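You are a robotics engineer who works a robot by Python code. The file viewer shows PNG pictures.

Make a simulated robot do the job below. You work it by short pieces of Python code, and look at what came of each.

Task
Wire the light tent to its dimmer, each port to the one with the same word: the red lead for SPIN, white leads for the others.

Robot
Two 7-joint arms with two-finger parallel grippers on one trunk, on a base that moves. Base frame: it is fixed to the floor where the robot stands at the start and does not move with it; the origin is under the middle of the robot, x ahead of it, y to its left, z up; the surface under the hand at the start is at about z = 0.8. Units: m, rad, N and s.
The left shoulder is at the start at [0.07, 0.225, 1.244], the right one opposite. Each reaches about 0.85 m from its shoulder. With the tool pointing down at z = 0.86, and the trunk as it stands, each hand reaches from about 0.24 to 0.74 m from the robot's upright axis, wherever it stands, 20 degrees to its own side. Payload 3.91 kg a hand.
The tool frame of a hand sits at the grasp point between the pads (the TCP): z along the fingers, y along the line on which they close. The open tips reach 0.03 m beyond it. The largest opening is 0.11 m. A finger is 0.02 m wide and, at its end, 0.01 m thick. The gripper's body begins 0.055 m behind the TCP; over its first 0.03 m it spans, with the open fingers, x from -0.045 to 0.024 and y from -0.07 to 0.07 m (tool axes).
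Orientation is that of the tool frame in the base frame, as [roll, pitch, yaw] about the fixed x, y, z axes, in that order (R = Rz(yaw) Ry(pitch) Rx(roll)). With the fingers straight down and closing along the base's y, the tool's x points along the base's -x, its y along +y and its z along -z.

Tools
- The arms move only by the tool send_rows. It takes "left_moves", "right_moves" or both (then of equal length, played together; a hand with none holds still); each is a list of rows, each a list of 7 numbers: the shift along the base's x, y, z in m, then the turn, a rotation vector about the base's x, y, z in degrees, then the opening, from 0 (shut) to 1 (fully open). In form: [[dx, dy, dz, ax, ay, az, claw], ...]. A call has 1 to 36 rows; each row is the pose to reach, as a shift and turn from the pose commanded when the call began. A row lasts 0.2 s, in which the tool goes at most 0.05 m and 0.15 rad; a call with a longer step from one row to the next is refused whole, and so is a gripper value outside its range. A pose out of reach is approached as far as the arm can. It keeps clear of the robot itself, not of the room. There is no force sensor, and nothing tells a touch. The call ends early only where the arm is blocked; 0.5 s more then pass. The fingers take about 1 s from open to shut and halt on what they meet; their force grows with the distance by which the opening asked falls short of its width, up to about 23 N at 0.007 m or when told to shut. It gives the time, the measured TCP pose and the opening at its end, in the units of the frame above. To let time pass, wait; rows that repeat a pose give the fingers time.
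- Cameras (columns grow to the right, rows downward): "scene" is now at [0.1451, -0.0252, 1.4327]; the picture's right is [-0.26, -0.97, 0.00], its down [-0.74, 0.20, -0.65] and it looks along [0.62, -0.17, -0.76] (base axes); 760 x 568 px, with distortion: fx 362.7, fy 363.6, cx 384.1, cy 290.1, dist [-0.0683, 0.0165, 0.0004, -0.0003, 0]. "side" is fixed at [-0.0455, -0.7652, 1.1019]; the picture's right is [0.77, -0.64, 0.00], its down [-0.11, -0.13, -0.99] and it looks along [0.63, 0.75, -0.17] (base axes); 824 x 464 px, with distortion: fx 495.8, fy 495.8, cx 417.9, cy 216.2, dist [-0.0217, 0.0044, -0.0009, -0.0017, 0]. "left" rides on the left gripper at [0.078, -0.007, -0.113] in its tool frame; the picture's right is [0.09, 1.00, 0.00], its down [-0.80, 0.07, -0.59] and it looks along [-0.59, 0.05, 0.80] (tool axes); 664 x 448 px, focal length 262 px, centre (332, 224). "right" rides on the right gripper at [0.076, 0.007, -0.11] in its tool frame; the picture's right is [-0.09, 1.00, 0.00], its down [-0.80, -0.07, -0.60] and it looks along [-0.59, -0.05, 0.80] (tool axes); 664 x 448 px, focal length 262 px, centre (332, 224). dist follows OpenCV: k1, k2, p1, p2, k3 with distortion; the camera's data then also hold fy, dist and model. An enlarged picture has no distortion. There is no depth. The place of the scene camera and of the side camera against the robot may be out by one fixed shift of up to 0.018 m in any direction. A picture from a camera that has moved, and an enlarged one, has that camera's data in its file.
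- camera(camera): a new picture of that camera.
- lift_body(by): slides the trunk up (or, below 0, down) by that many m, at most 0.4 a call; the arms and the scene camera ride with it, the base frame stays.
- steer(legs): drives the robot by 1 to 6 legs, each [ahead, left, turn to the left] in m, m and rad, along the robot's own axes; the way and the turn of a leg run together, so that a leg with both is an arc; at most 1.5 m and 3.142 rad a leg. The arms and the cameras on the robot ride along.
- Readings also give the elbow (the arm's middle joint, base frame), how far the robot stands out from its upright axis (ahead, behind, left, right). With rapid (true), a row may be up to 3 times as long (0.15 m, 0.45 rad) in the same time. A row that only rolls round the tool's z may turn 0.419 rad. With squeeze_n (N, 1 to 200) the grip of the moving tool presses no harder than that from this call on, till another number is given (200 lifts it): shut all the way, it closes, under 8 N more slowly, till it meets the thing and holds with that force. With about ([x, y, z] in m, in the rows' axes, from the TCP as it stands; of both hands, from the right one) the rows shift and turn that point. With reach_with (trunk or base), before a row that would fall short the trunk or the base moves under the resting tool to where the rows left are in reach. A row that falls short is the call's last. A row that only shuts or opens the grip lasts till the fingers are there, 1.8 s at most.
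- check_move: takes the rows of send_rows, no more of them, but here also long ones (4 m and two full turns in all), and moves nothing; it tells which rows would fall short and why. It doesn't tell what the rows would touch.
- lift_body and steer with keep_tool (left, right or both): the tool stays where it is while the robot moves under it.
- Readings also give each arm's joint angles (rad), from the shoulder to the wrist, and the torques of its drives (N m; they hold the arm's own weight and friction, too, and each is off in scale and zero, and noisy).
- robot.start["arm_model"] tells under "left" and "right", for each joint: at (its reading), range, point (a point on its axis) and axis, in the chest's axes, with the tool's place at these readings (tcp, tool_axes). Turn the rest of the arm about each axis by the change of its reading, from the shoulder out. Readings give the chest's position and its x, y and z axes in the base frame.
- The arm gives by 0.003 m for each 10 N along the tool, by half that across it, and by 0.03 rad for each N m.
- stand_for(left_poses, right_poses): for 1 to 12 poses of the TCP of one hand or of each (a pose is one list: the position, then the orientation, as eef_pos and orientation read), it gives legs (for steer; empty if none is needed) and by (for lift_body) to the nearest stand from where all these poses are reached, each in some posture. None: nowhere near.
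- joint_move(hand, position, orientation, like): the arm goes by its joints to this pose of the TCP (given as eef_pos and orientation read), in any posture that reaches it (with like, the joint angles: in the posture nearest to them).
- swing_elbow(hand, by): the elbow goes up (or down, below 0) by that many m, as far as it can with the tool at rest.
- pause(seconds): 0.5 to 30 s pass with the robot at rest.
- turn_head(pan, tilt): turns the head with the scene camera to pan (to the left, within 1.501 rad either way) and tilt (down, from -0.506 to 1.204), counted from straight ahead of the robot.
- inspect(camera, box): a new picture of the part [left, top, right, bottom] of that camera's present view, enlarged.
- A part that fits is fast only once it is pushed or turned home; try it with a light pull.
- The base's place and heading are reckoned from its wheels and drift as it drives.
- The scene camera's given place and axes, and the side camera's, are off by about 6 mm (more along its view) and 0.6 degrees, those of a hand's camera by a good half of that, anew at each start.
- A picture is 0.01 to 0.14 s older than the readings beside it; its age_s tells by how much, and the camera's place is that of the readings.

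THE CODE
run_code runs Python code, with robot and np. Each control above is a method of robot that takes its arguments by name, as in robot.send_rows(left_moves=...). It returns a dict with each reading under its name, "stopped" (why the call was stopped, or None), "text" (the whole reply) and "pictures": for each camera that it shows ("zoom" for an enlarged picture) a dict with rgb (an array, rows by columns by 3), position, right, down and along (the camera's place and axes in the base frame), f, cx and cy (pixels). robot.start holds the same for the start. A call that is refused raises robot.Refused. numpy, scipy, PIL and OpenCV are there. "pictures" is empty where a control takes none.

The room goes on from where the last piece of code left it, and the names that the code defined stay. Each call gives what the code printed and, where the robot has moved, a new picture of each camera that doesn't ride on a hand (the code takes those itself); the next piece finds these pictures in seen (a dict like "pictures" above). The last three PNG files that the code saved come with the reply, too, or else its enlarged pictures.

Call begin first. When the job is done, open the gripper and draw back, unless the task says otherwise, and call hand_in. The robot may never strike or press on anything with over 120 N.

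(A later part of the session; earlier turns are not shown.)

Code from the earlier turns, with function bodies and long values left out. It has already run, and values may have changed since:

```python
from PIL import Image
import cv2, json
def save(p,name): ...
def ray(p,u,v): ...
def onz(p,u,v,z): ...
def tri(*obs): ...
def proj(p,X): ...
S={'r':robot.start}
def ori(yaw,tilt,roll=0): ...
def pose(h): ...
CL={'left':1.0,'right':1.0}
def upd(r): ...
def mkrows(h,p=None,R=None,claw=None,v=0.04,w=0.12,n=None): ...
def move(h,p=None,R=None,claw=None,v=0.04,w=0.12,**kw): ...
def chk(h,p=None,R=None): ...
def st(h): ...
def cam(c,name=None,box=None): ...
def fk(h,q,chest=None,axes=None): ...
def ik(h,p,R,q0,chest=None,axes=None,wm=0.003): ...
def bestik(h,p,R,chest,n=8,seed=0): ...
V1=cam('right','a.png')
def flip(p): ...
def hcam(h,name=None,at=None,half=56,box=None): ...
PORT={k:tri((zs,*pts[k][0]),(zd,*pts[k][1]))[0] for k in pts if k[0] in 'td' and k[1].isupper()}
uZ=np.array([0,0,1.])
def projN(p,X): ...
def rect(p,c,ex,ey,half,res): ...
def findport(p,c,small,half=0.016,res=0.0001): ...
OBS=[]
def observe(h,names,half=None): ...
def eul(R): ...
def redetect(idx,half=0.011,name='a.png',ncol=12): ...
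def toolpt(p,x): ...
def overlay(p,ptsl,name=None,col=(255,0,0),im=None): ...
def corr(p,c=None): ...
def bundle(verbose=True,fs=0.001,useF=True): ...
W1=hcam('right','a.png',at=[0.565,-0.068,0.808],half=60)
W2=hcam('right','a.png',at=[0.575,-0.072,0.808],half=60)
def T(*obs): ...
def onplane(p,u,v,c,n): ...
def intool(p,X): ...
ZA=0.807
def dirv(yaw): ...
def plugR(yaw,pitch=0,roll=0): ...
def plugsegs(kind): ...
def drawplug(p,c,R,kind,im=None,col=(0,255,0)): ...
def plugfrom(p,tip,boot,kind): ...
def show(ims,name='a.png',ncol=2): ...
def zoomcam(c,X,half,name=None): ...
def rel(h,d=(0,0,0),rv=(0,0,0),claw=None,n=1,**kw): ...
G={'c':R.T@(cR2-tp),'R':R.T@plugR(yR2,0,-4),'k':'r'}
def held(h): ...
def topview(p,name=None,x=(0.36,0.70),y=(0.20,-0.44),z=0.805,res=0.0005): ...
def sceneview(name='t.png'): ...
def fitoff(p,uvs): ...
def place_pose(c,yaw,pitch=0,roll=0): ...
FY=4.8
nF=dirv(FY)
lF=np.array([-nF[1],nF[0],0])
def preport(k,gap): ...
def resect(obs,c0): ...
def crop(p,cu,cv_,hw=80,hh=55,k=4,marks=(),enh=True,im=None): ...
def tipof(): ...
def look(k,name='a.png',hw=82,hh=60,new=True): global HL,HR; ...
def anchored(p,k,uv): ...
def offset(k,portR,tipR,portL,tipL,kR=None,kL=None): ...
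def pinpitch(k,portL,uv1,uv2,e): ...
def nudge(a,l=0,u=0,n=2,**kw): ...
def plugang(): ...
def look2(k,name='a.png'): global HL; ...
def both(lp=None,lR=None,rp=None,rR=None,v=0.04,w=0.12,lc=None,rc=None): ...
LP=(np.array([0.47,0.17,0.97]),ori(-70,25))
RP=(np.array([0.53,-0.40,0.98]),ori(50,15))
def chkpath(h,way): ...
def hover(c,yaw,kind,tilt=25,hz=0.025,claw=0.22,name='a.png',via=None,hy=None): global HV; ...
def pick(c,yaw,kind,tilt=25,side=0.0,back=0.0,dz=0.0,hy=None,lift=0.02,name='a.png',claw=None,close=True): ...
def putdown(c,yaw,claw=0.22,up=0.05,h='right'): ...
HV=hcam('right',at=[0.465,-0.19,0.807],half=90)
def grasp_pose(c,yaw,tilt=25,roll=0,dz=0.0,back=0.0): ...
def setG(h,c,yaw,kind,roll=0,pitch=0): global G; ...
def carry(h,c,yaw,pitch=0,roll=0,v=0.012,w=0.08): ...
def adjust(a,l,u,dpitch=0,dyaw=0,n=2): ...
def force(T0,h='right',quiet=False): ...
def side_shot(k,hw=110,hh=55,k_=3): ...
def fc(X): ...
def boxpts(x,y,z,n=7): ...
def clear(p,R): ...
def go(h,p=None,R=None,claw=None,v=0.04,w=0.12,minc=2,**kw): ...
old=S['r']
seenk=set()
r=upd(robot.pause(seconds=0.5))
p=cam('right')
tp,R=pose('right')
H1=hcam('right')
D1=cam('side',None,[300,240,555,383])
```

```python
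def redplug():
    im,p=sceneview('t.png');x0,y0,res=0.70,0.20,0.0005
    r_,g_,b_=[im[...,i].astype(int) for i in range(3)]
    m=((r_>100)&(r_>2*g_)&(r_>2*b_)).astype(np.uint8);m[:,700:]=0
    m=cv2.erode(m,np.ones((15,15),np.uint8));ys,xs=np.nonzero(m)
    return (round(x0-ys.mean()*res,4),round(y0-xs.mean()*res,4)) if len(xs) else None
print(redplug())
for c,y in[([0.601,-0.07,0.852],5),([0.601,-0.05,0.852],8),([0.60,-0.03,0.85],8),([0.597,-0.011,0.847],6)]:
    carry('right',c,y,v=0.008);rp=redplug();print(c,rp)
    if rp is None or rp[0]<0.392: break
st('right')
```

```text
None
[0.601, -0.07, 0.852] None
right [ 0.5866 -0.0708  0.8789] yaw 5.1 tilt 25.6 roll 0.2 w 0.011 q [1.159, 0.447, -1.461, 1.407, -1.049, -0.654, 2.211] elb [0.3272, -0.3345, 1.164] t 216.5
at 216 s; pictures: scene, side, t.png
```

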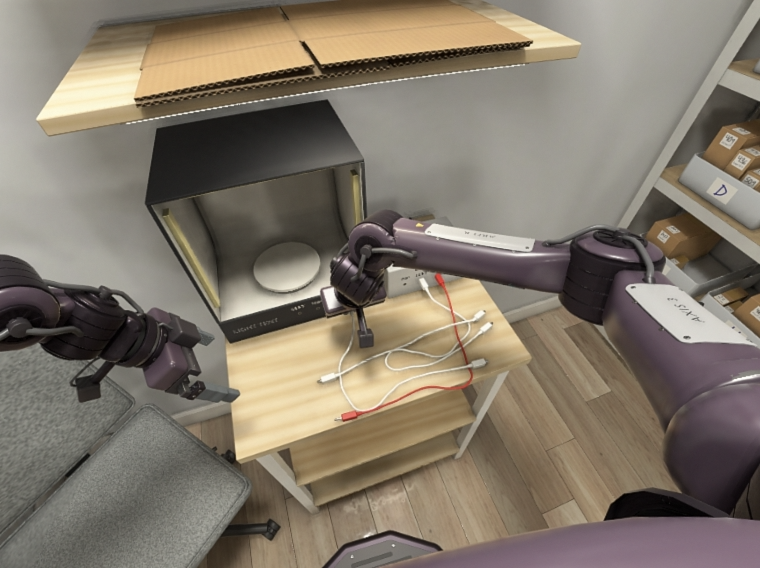

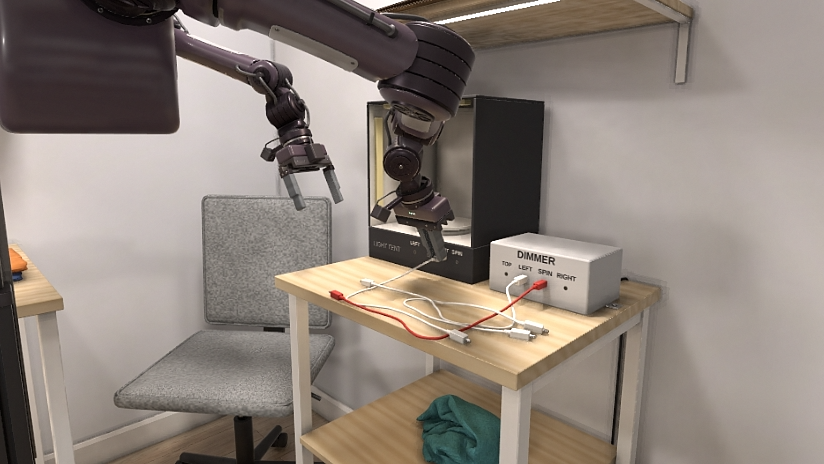

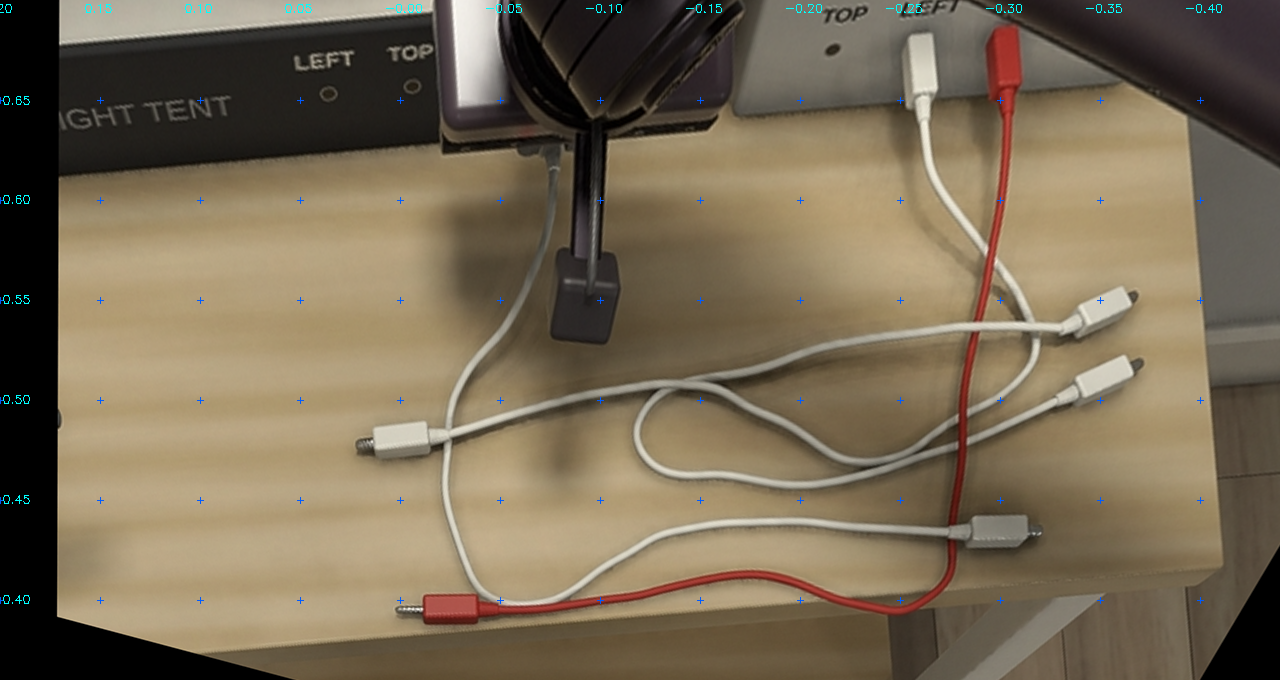

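```python
st('right');st('left');print(CL,G)
def redplug():
    im,p=sceneview('t.png');x0,y0,res=0.70,0.20,0.0005
    r_,g_,b_=[im[...,i].astype(int) for i in range(3)]
    m=((r_>90)&(r_>1.6*g_)&(r_>1.6*b_)).astype(np.uint8);m[:,700:]=0
    m=cv2.erode(m,np.ones((15,15),np.uint8));ys,xs=np.nonzero(m)
    return (round(x0-ys.mean()*res,4),round(y0-xs.mean()*res,4)) if len(xs) else None
rp0=redplug();print(rp0)
if rp0 is not None:
    for c,y in[([0.601,-0.056,0.856],8),([0.601,-0.042,0.858],10),([0.60,-0.028,0.858],10),([0.597,-0.012,0.856],10)]:
        carry('right',c,y,v=0.008);rp=redplug();print(c,rp)
        if rp is None or rp[0]<0.3915: break
st('right')
```

```text
right [ 0.5866 -0.0708  0.8789] yaw 5.1 tilt 25.6 roll 0.2 w 0.011 q [1.159, 0.447, -1.461, 1.407, -1.049, -0.654, 2.211] elb [0.3272, -0.3345, 1.164] t 216.5
left [0.4674 0.1712 0.9676] yaw -70.0 tilt 25.0 roll 0.1 w 0.1099 q [1.859, 1.018, -2.142, 1.986, -0.792, 0.126, 1.302] elb [0.2335, 0.4717, 1.3095] t 216.5
{'left': 1.0, 'right': 0} {'c': array([-0.0013,  0.    ,  0.0306]), 'R': array([[-0.901 ,  0.    , -0.4337],
       [ 0.    ,  1.    ,  0.    ],
       [ 0.4337,  0.    , -0.901 ]]), 'k': 'w'}
(np.float64(0.3971), np.float64(-0.0255))
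[0.601, -0.056, 0.856] (np.float64(0.3947), np.float64(-0.0258))
[0.601, -0.042, 0.858] (np.float64(0.3891), np.float64(-0.0269))
right [ 0.5863 -0.0442  0.8843] yaw 10.2 tilt 25.6 roll 0.1 w 0.011 q [1.168, 0.398, -1.464, 1.386, -1.042, -0.634, 2.143] elb [0.332, -0.3235, 1.1616] t 218.1
at 218 s; pictures: scene, side, t.png
```

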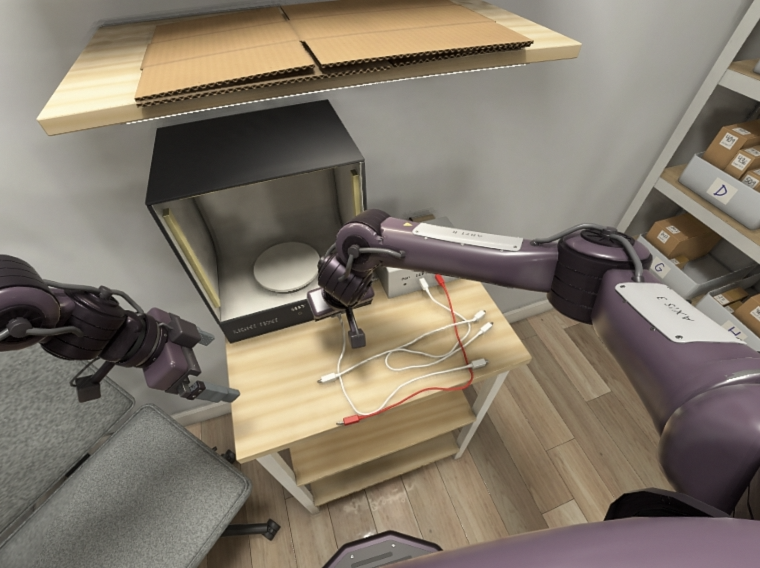

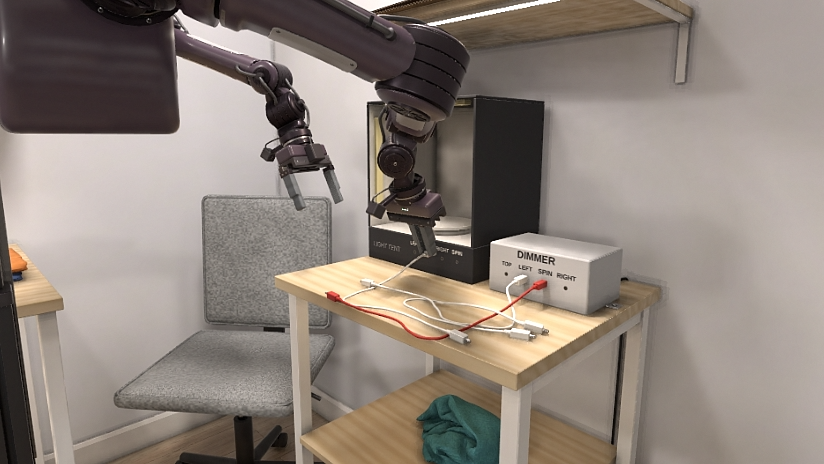

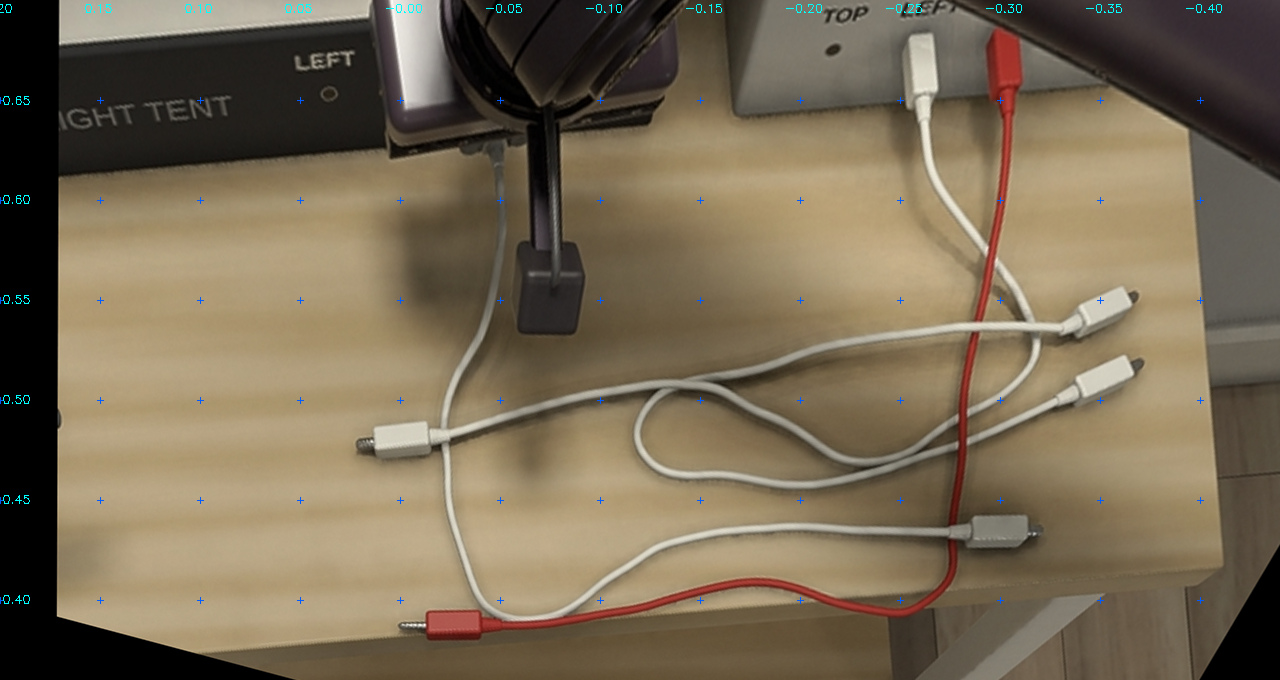

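```python
carry('right',[0.603,-0.07,0.868],10,v=0.008);carry('right',[0.606,-0.12,0.868],10,v=0.01);print(redplug())
cR=np.array([0.388,-0.026,ZA])
gp,gR=grasp_pose(cR,-90,tilt=20)
print(chkpath('left',[(gp+[0,0.03,0.07],gR),(gp+[0,0,0.03],gR),(gp,gR)]))
go('left',gp+[0,0.04,0.07],gR,claw=0.3);go('left',gp+[0,0.004,0.03],gR,v=0.02);st('left')
HV=hcam('left',at=cR,half=80);H2=hcam('left')
show([drawplug(HV,cR,plugR(90),'r'),H2],'a.png')
```

```text
None
every row is in reach
left [ 0.3867 -0.0121  0.8663] yaw -90.2 tilt 19.9 roll -0.2 w 0.0329 q [1.56, 0.384, -2.129, 1.84, -0.682, -0.089, 1.374] elb [0.3568, 0.3211, 1.2647] t 228.8
at 229 s; pictures: scene, side, t.png, a.png
```

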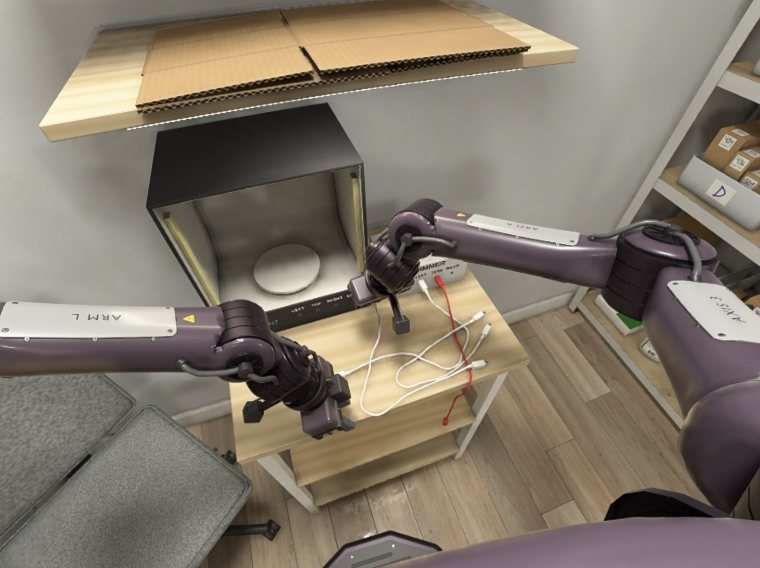

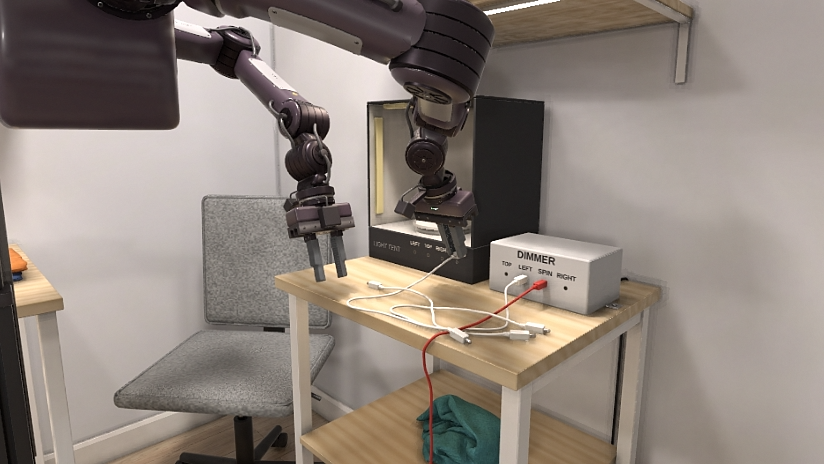

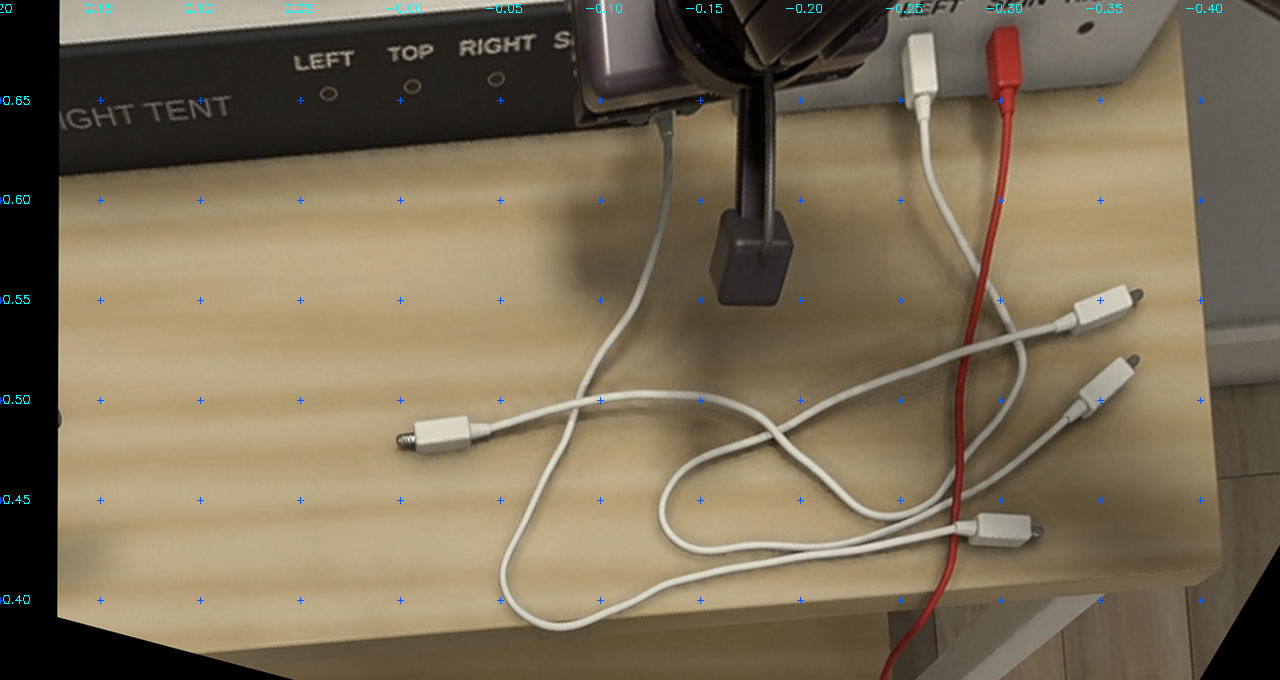

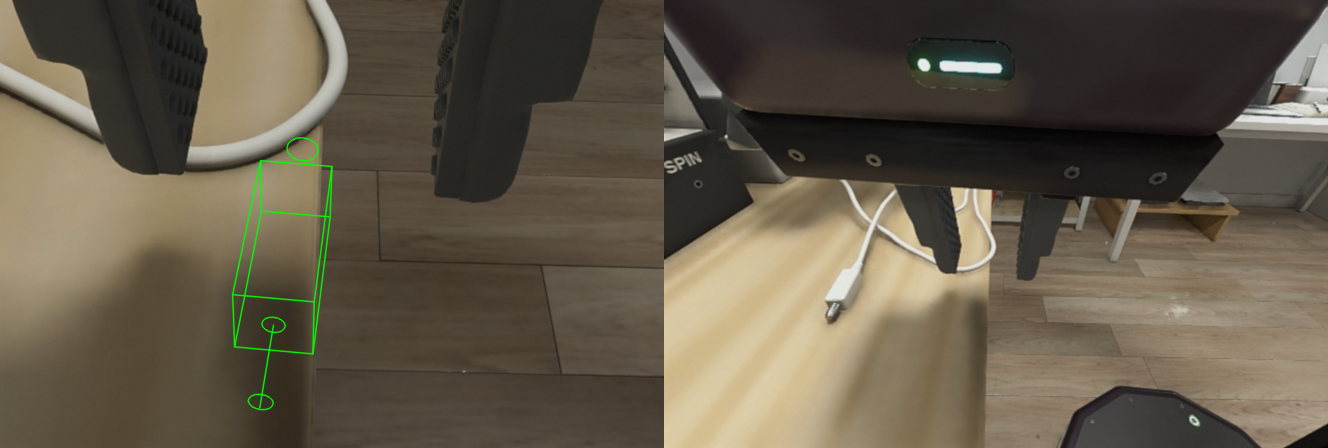

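```python
go('left',[0.43,0.16,0.93],ori(-75,22),claw=1.0)
carry('right',[0.60,-0.10,0.846],0,v=0.008)
carry('right',[0.597,-0.05,0.844],3,v=0.01)
KP='tTOP';carry('right',preport(KP,0.012),FY,v=0.01);st('right')
sceneview('b.png')
LT=(np.array([0.505,0.17,0.905]),ori(-66,22))
go('left',*LT);st('left')
look(KP,'a.png');hcam('left','c.png');
```

```text
right [ 0.5788 -0.0098  0.8714] yaw 5.0 tilt 25.6 roll -0.0 w 0.011 q [1.127, 0.278, -1.463, 1.297, -1.049, -0.724, 2.244] elb [0.336, -0.2866, 1.1529] t 234.8
left [0.507  0.1701 0.9064] yaw -66.0 tilt 22.2 roll 0.0 w 0.11 q [1.646, 0.855, -2.093, 1.747, -0.73, 0.073, 1.299] elb [0.2804, 0.438, 1.2833] t 236.5
port [344.9 153.8] tip [336.8 179.1]
crop origin 259 106 k 4
port [245.2 217.9] tip [288.  217.7]
crop origin 185 158 k 4
at 237 s; pictures: scene, side, b.png, a.png, c.png
```

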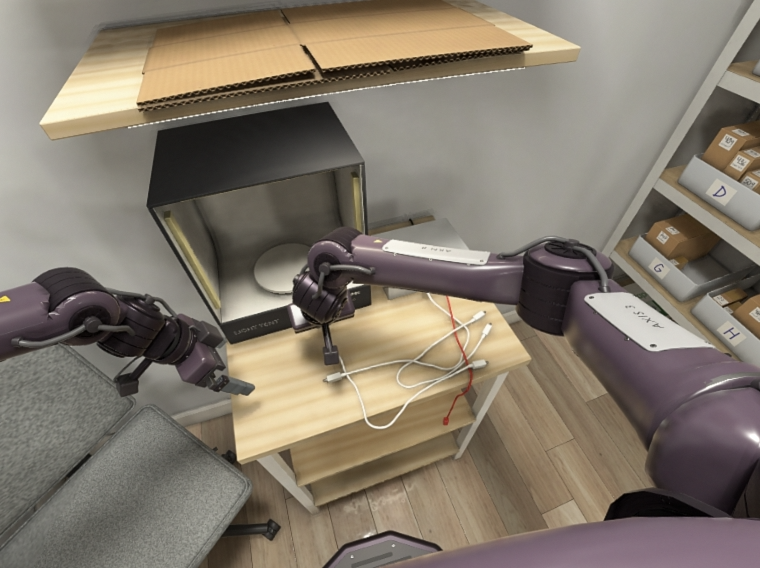

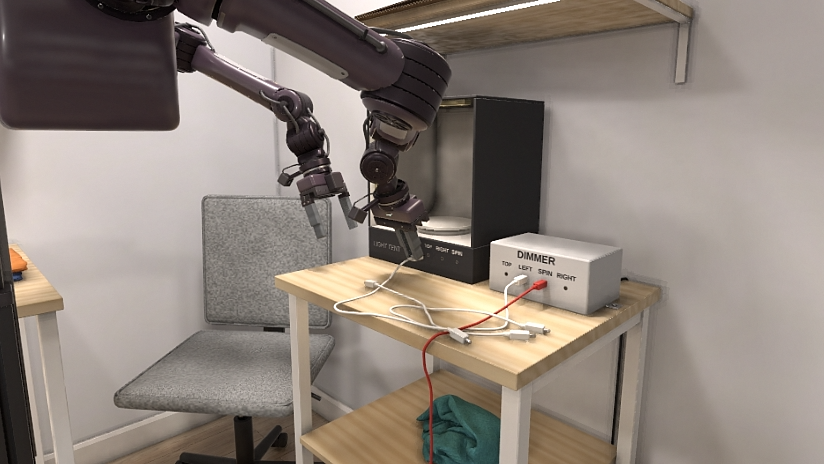

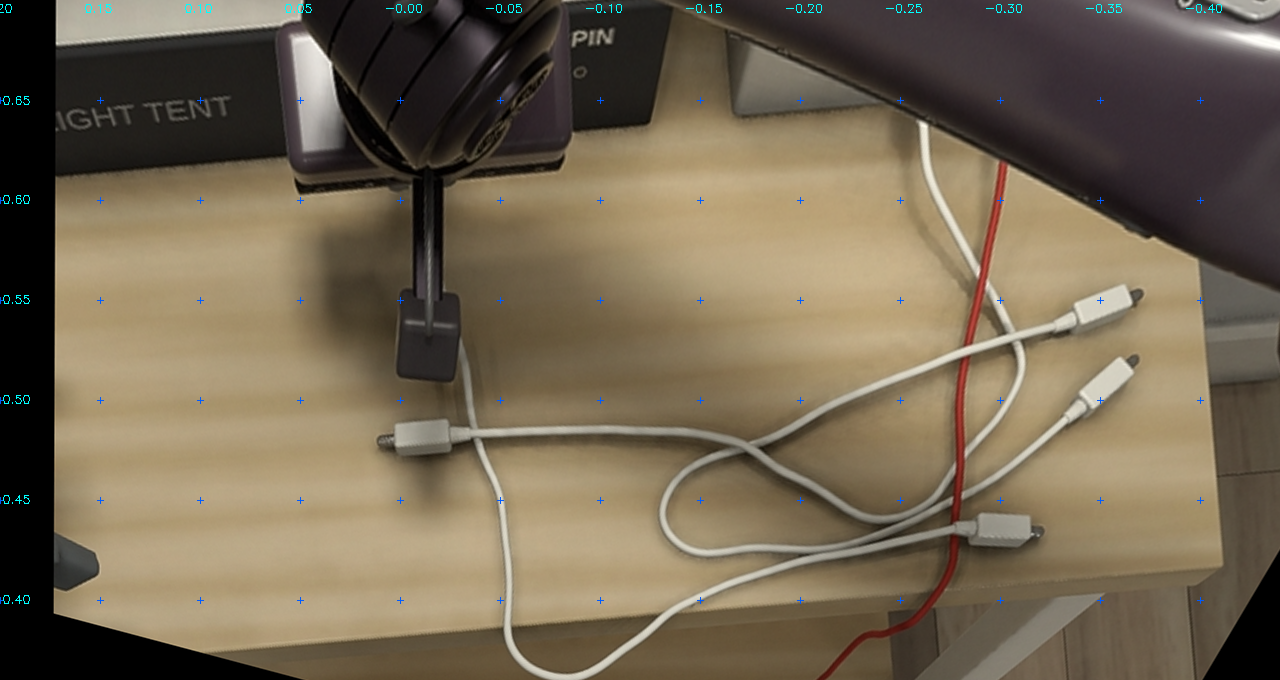

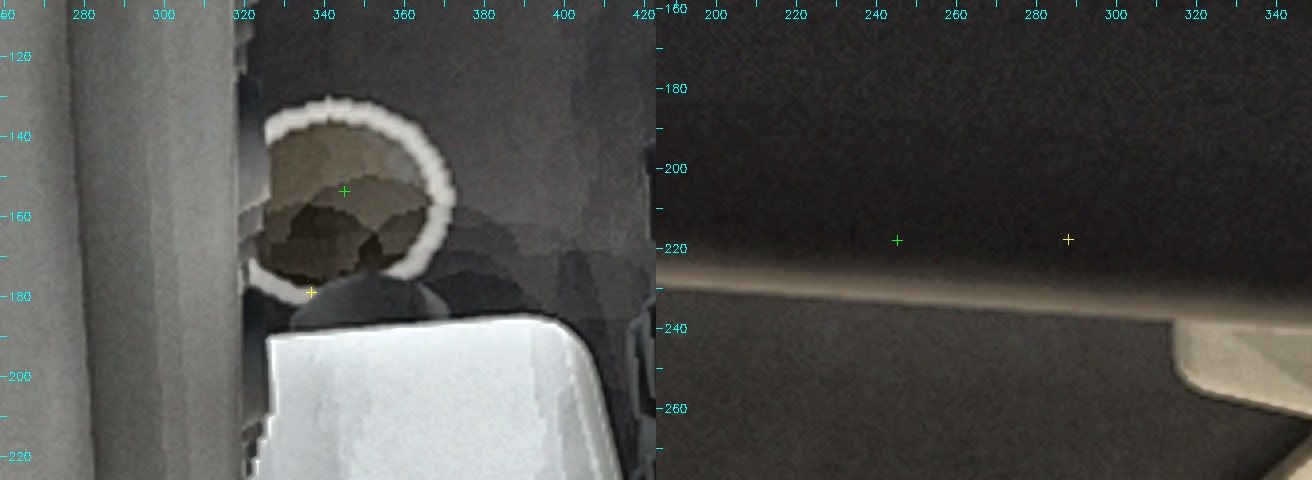

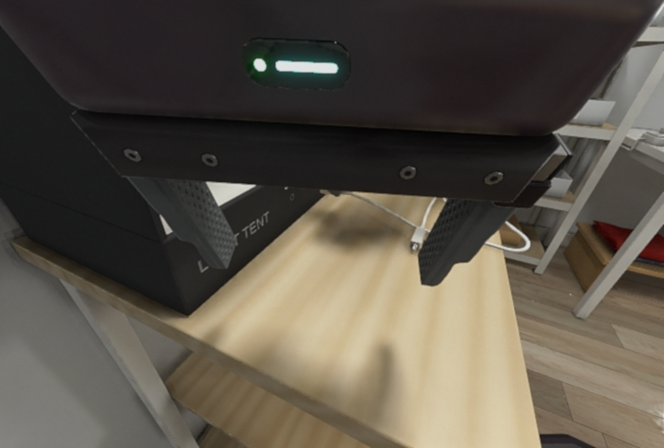

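```python
LT=(np.array([0.51,0.16,0.905]),ori(-68,30))
go('left',*LT);st('left')
look(KP,'a.png')
```

```text
left [0.5108 0.1588 0.9051] yaw -67.8 tilt 29.7 roll 0.1 w 0.11 q [1.593, 0.904, -2.073, 1.747, -0.604, 0.112, 1.218] elb [0.2696, 0.4506, 1.2712] t 237.4
port [346.9 152.5] tip [337.1 177.4]
crop origin 260 105 k 4
port [244.  221.9] tip [287.7 220.2]
crop origin 184 161 k 4
at 237 s; pictures: scene, side, a.png
```

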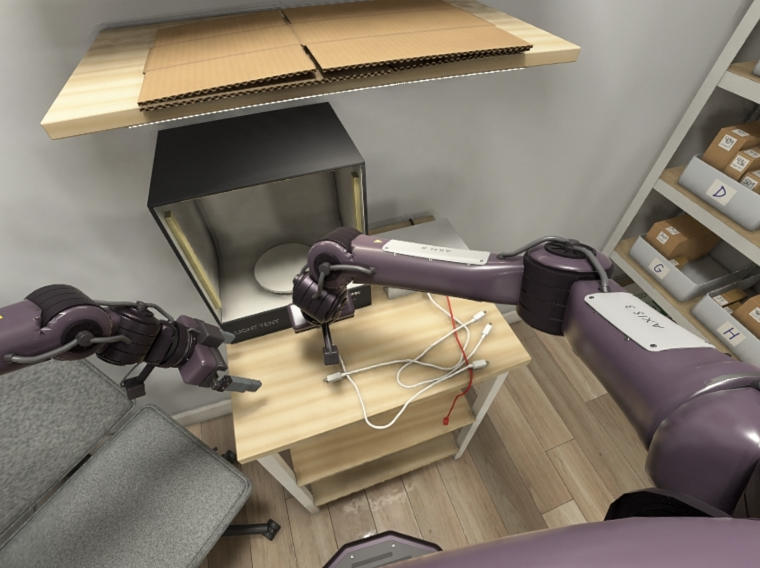

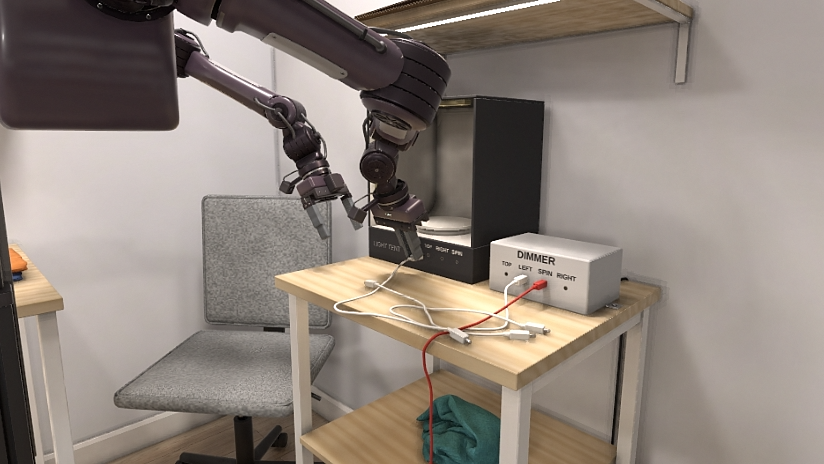

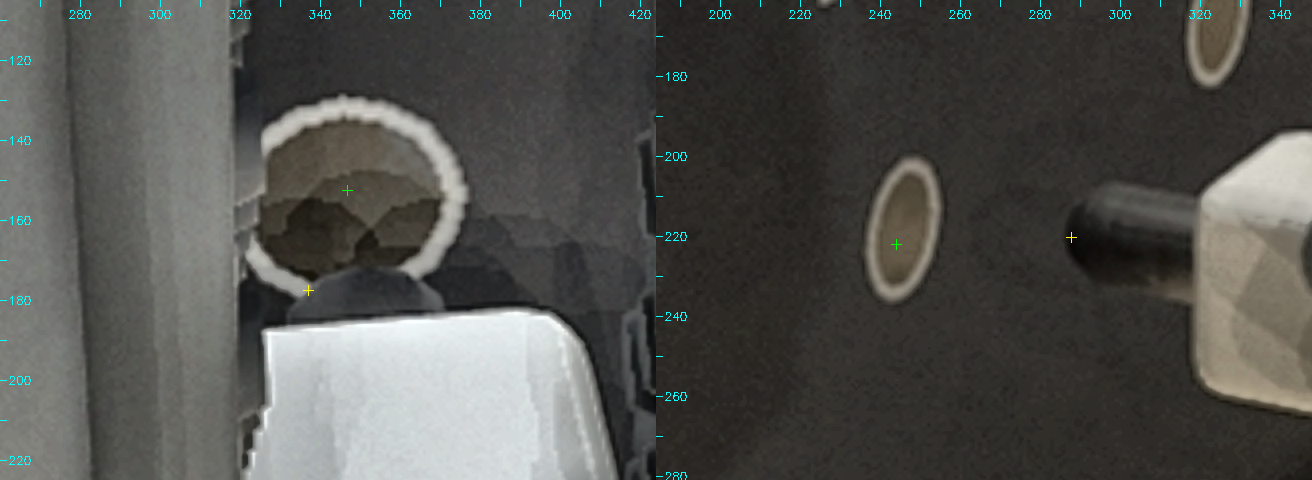

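```python
e=offset(KP,(346.7,154.8),(351,186.5),(246,218),(289,218))
pinpitch(KP,(246,218),(325,259.5),(347,264),e+lF*0.006)
a,l,u=e@np.c_[nF,lF,uZ]*1000
nudge(-a-3,-l,-u);look(KP,'a.png')
q=corr(HL);m=proj(q,PORT[KP]-nF*0.015)
Image.fromarray(crop(HL,*m,hw=150,hh=70,k=4,enh=False,marks=[(proj(q,PORT[KP]+lF*0.006-uZ*0.006-nF*d),(255,255,0)) for d in(0.013,0.02,0.03,0.04)])).save('b.png')
```

```text
tip - port: along -10.62 left 0.23 up 1.76 mm; res [0.0002, 0.0002]
pitch 0.5 deg
port [344.2 148.3] tip [340.7 164. ]
crop origin 260 96 k 4
port [242.8 222.1] tip [258.7 225.4]
crop origin 169 164 k 4
crop origin 155 164 k 4
at 238 s; pictures: scene, side, a.png, b.png
```

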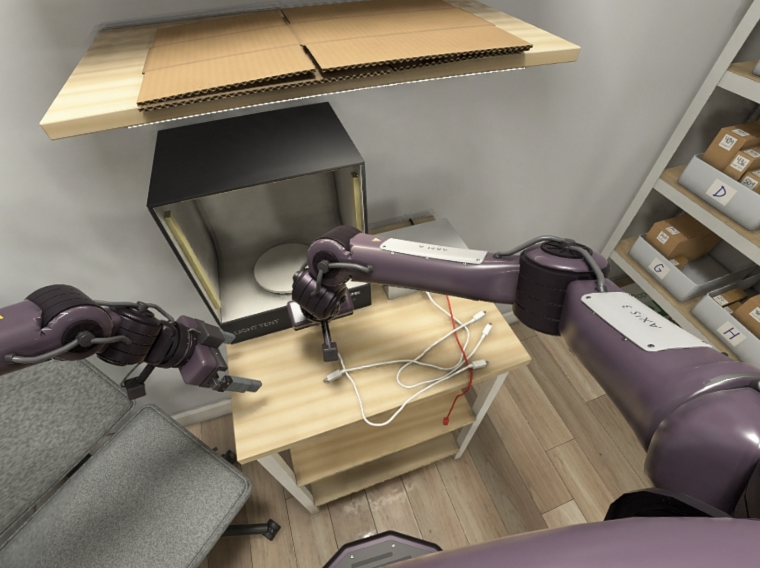

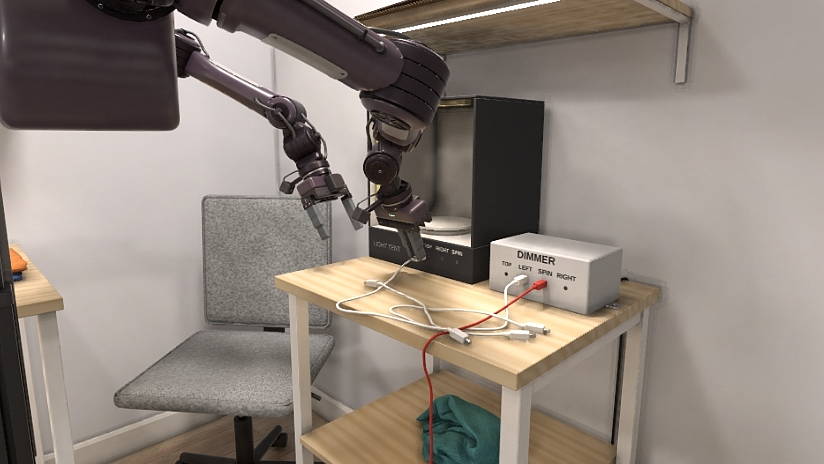

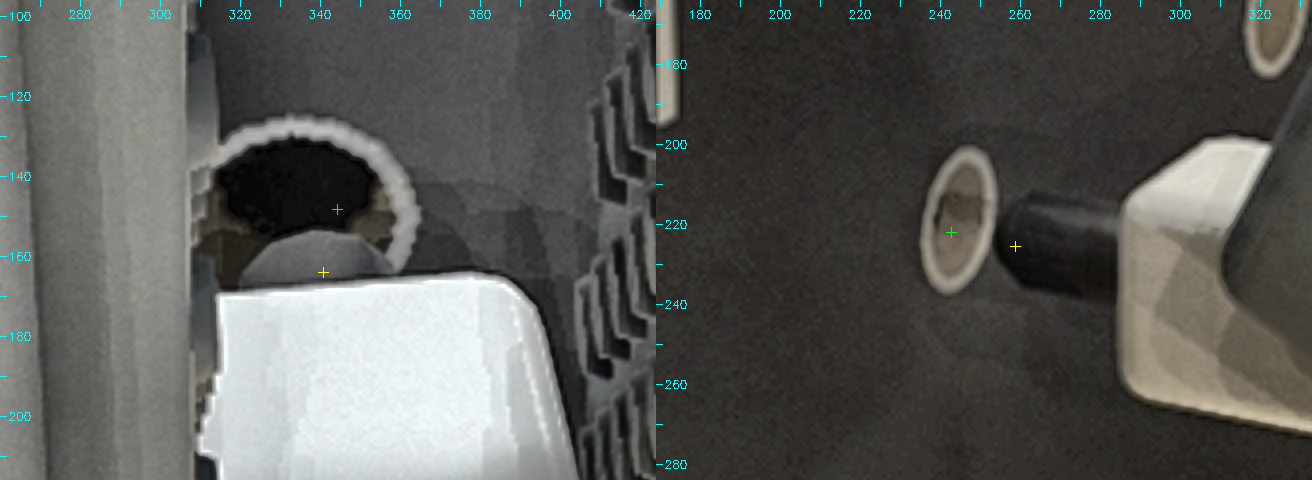

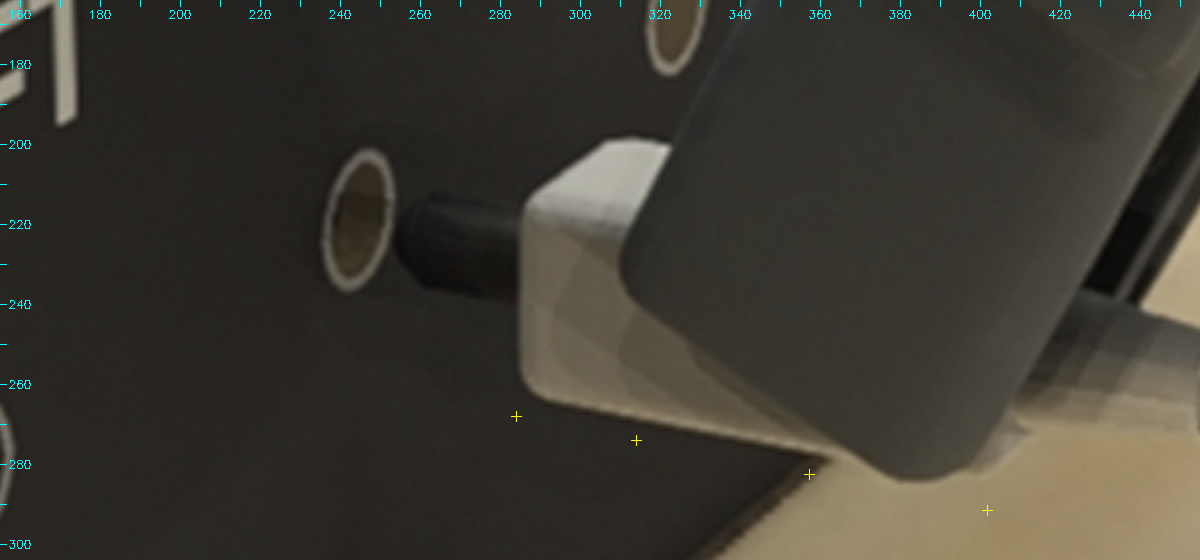

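```python
e=offset(KP,(334.2,151.3),(339,168.5),(244.8,219),(256.5,223))
a,l,u=e@np.c_[nF,lF,uZ]*1000
T0=np.array(S['r']['right_joint torques'])
nudge(1.2,-l,-u,n=1);nudge(-a+2,0,0,n=3);force(T0);look(KP)
```

```text
tip - port: along -2.73 left -0.36 up -0.73 mm; res [0.0002, 0.0002]
F(along,left,up) [ 2.9 -0.4 -0.8] tip [ 0.7  0.4 -0.4]
port [345.4 144.9] tip [342.3 145.2]
crop origin 262 85 k 4
port [242.  221.6] tip [238.6 223.3]
crop origin 158 162 k 4
at 240 s; pictures: scene, side, a.png
```

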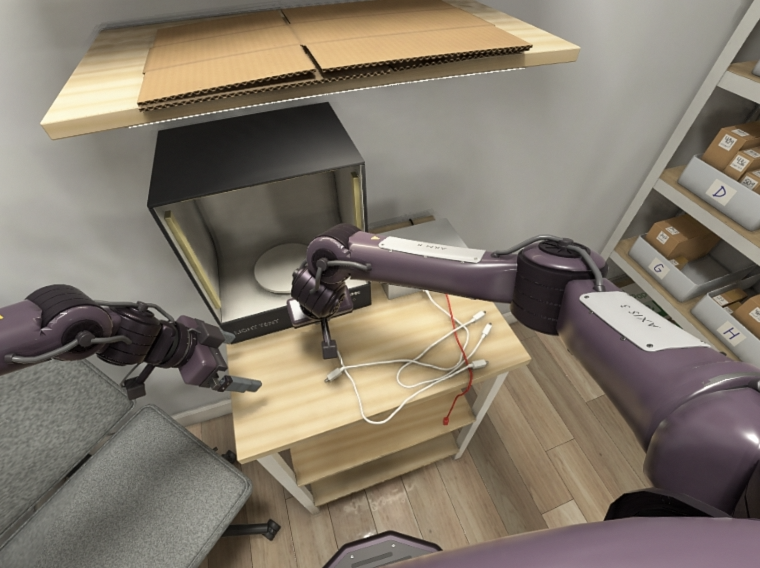

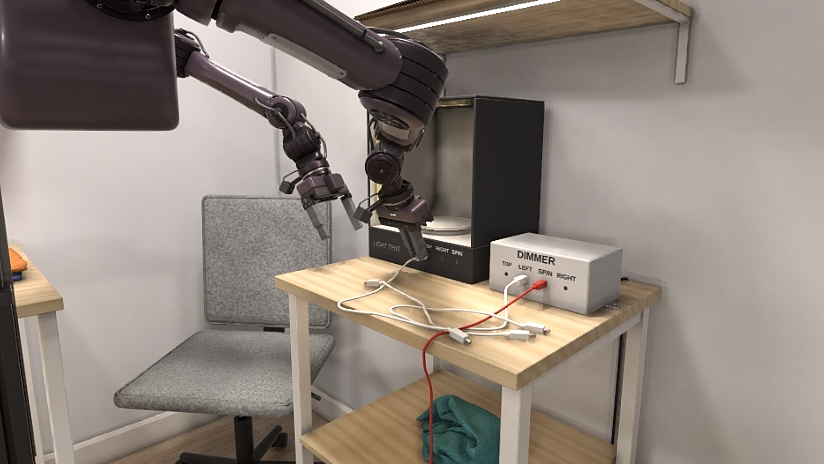

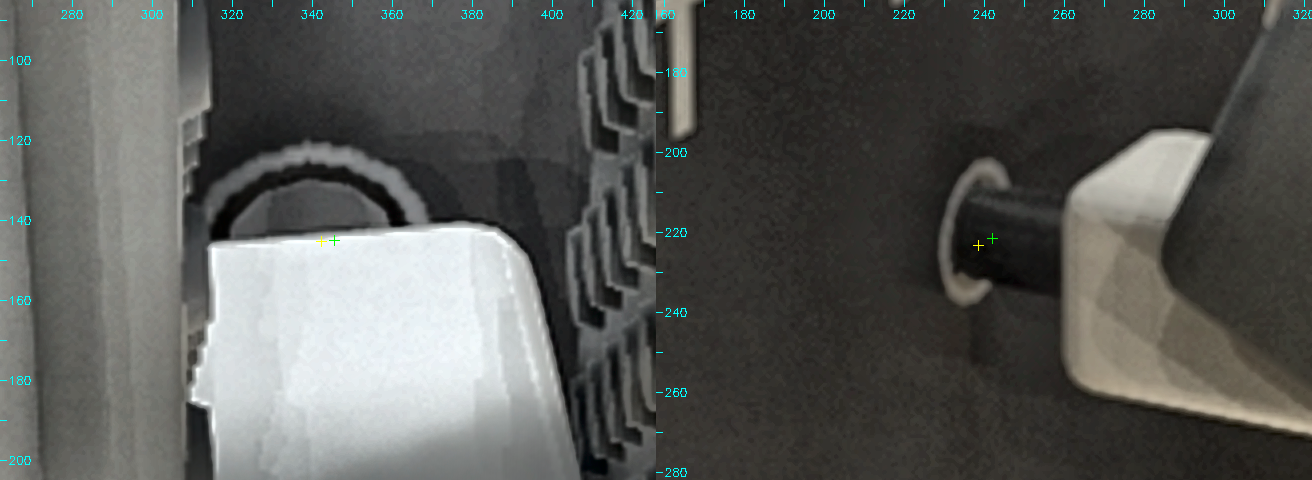

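```python
def pushhome(steps,name='a.png',fmax=17):
    ims=[]
    for d in steps:
        nudge(d,0,0,n=2);F=force(T0);ims.append(side_shot(KP,hw=110,hh=68))
        if F[0]>fmax: break
    show(ims,name)
pushhome((4,4,2.5,1.5))
```

```text
F(along,left,up) [ 5.8  1.1 -0.4] tip [2.6 0.8 0.3]
crop origin 147 158 k 3
F(along,left,up) [12.5  2.6 -3. ] tip [4.2 1.3 0.4]
crop origin 149 158 k 3
F(along,left,up) [12.4  3.2 -5.7] tip [ 7.2  2.6 -0.2]
crop origin 148 158 k 3
F(along,left,up) [13.7  3.3 -3.4] tip [ 7.3  2.8 -0.3]
crop origin 150 158 k 3
at 242 s; pictures: scene, side, a.png
```

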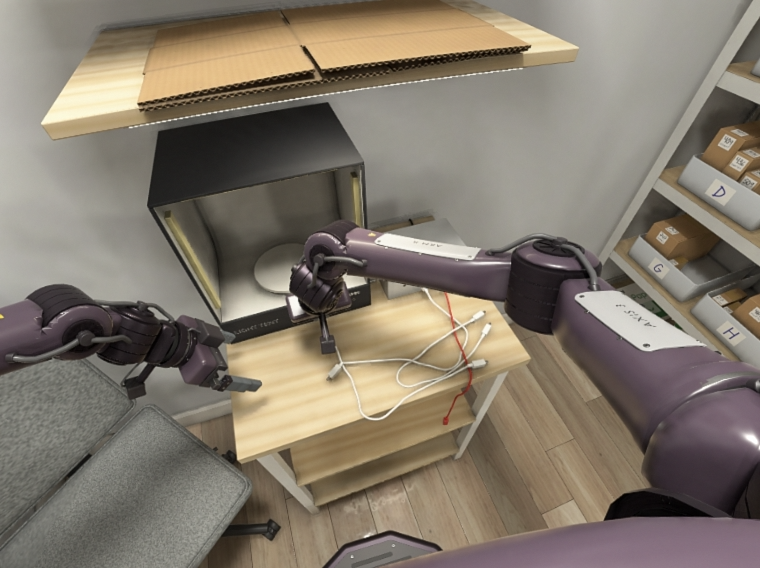

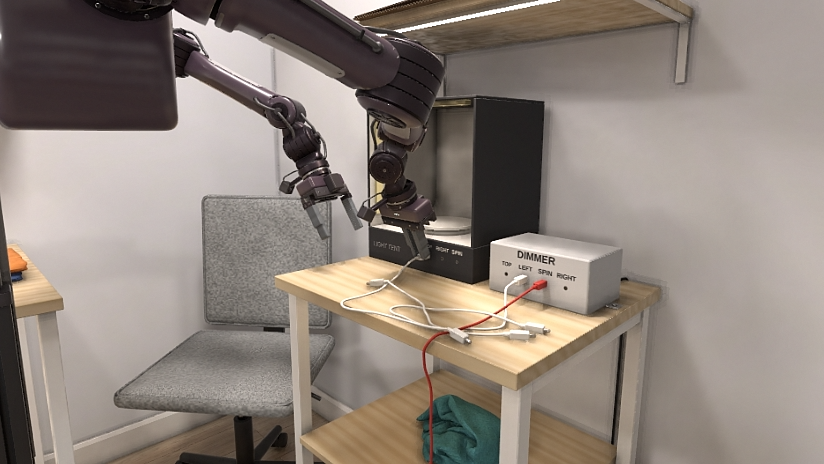

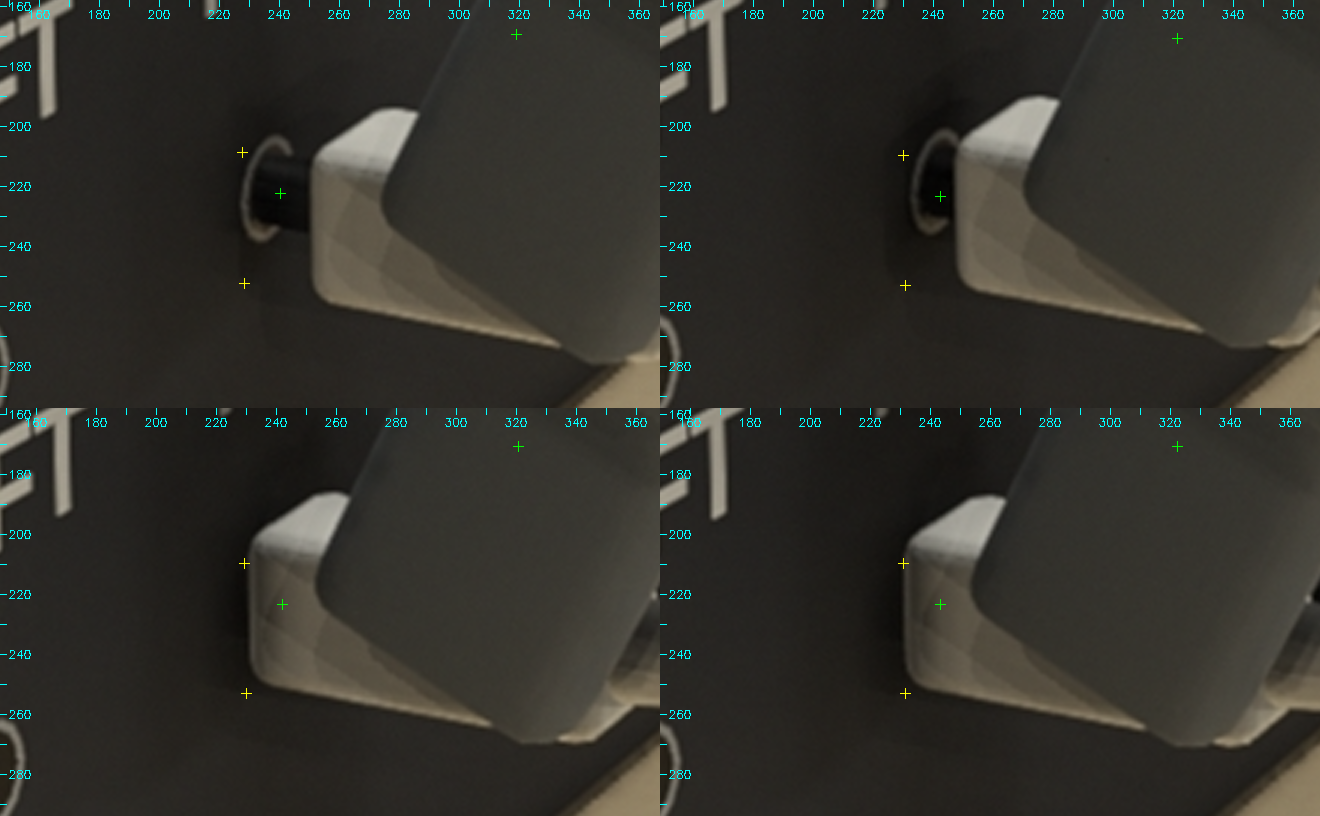

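```python
def release(name='a.png',last=1.5):
    ims=[]
    nudge(last,0,0,n=2);force(T0);ims.append(side_shot(KP,hh=68))
    nudge(-4.5,0,0,n=2);force(T0)
    rel('right',claw=0.21)
    rel('right',-nF*0.012+uZ*0.03,n=4);st('right');ims.append(side_shot(KP,hh=68))
    show(ims,name)
release()
go('right',[0.54,-0.05,0.93],ori(20,25))
both(*LP,*RP)
sceneview('b.png');cam('side','c.png',[320,240,590,464]);
```

```text
F(along,left,up) [17.7  3.1 -3.8] tip [ 7.3  2.7 -0.2]
crop origin 148 160 k 3
F(along,left,up) [10.   2.3 -2.6] tip [ 7.3  2.8 -0.3]
right [ 0.5885 -0.0086  0.9004] yaw 5.1 tilt 25.8 roll 0.4 w 0.0231 q [1.171, 0.274, -1.426, 1.299, -1.117, -0.702, 2.267] elb [0.343, -0.2879, 1.1679] t 245.0
crop origin 149 157 k 3
at 249 s; pictures: scene, side, a.png, b.png, c.png
```

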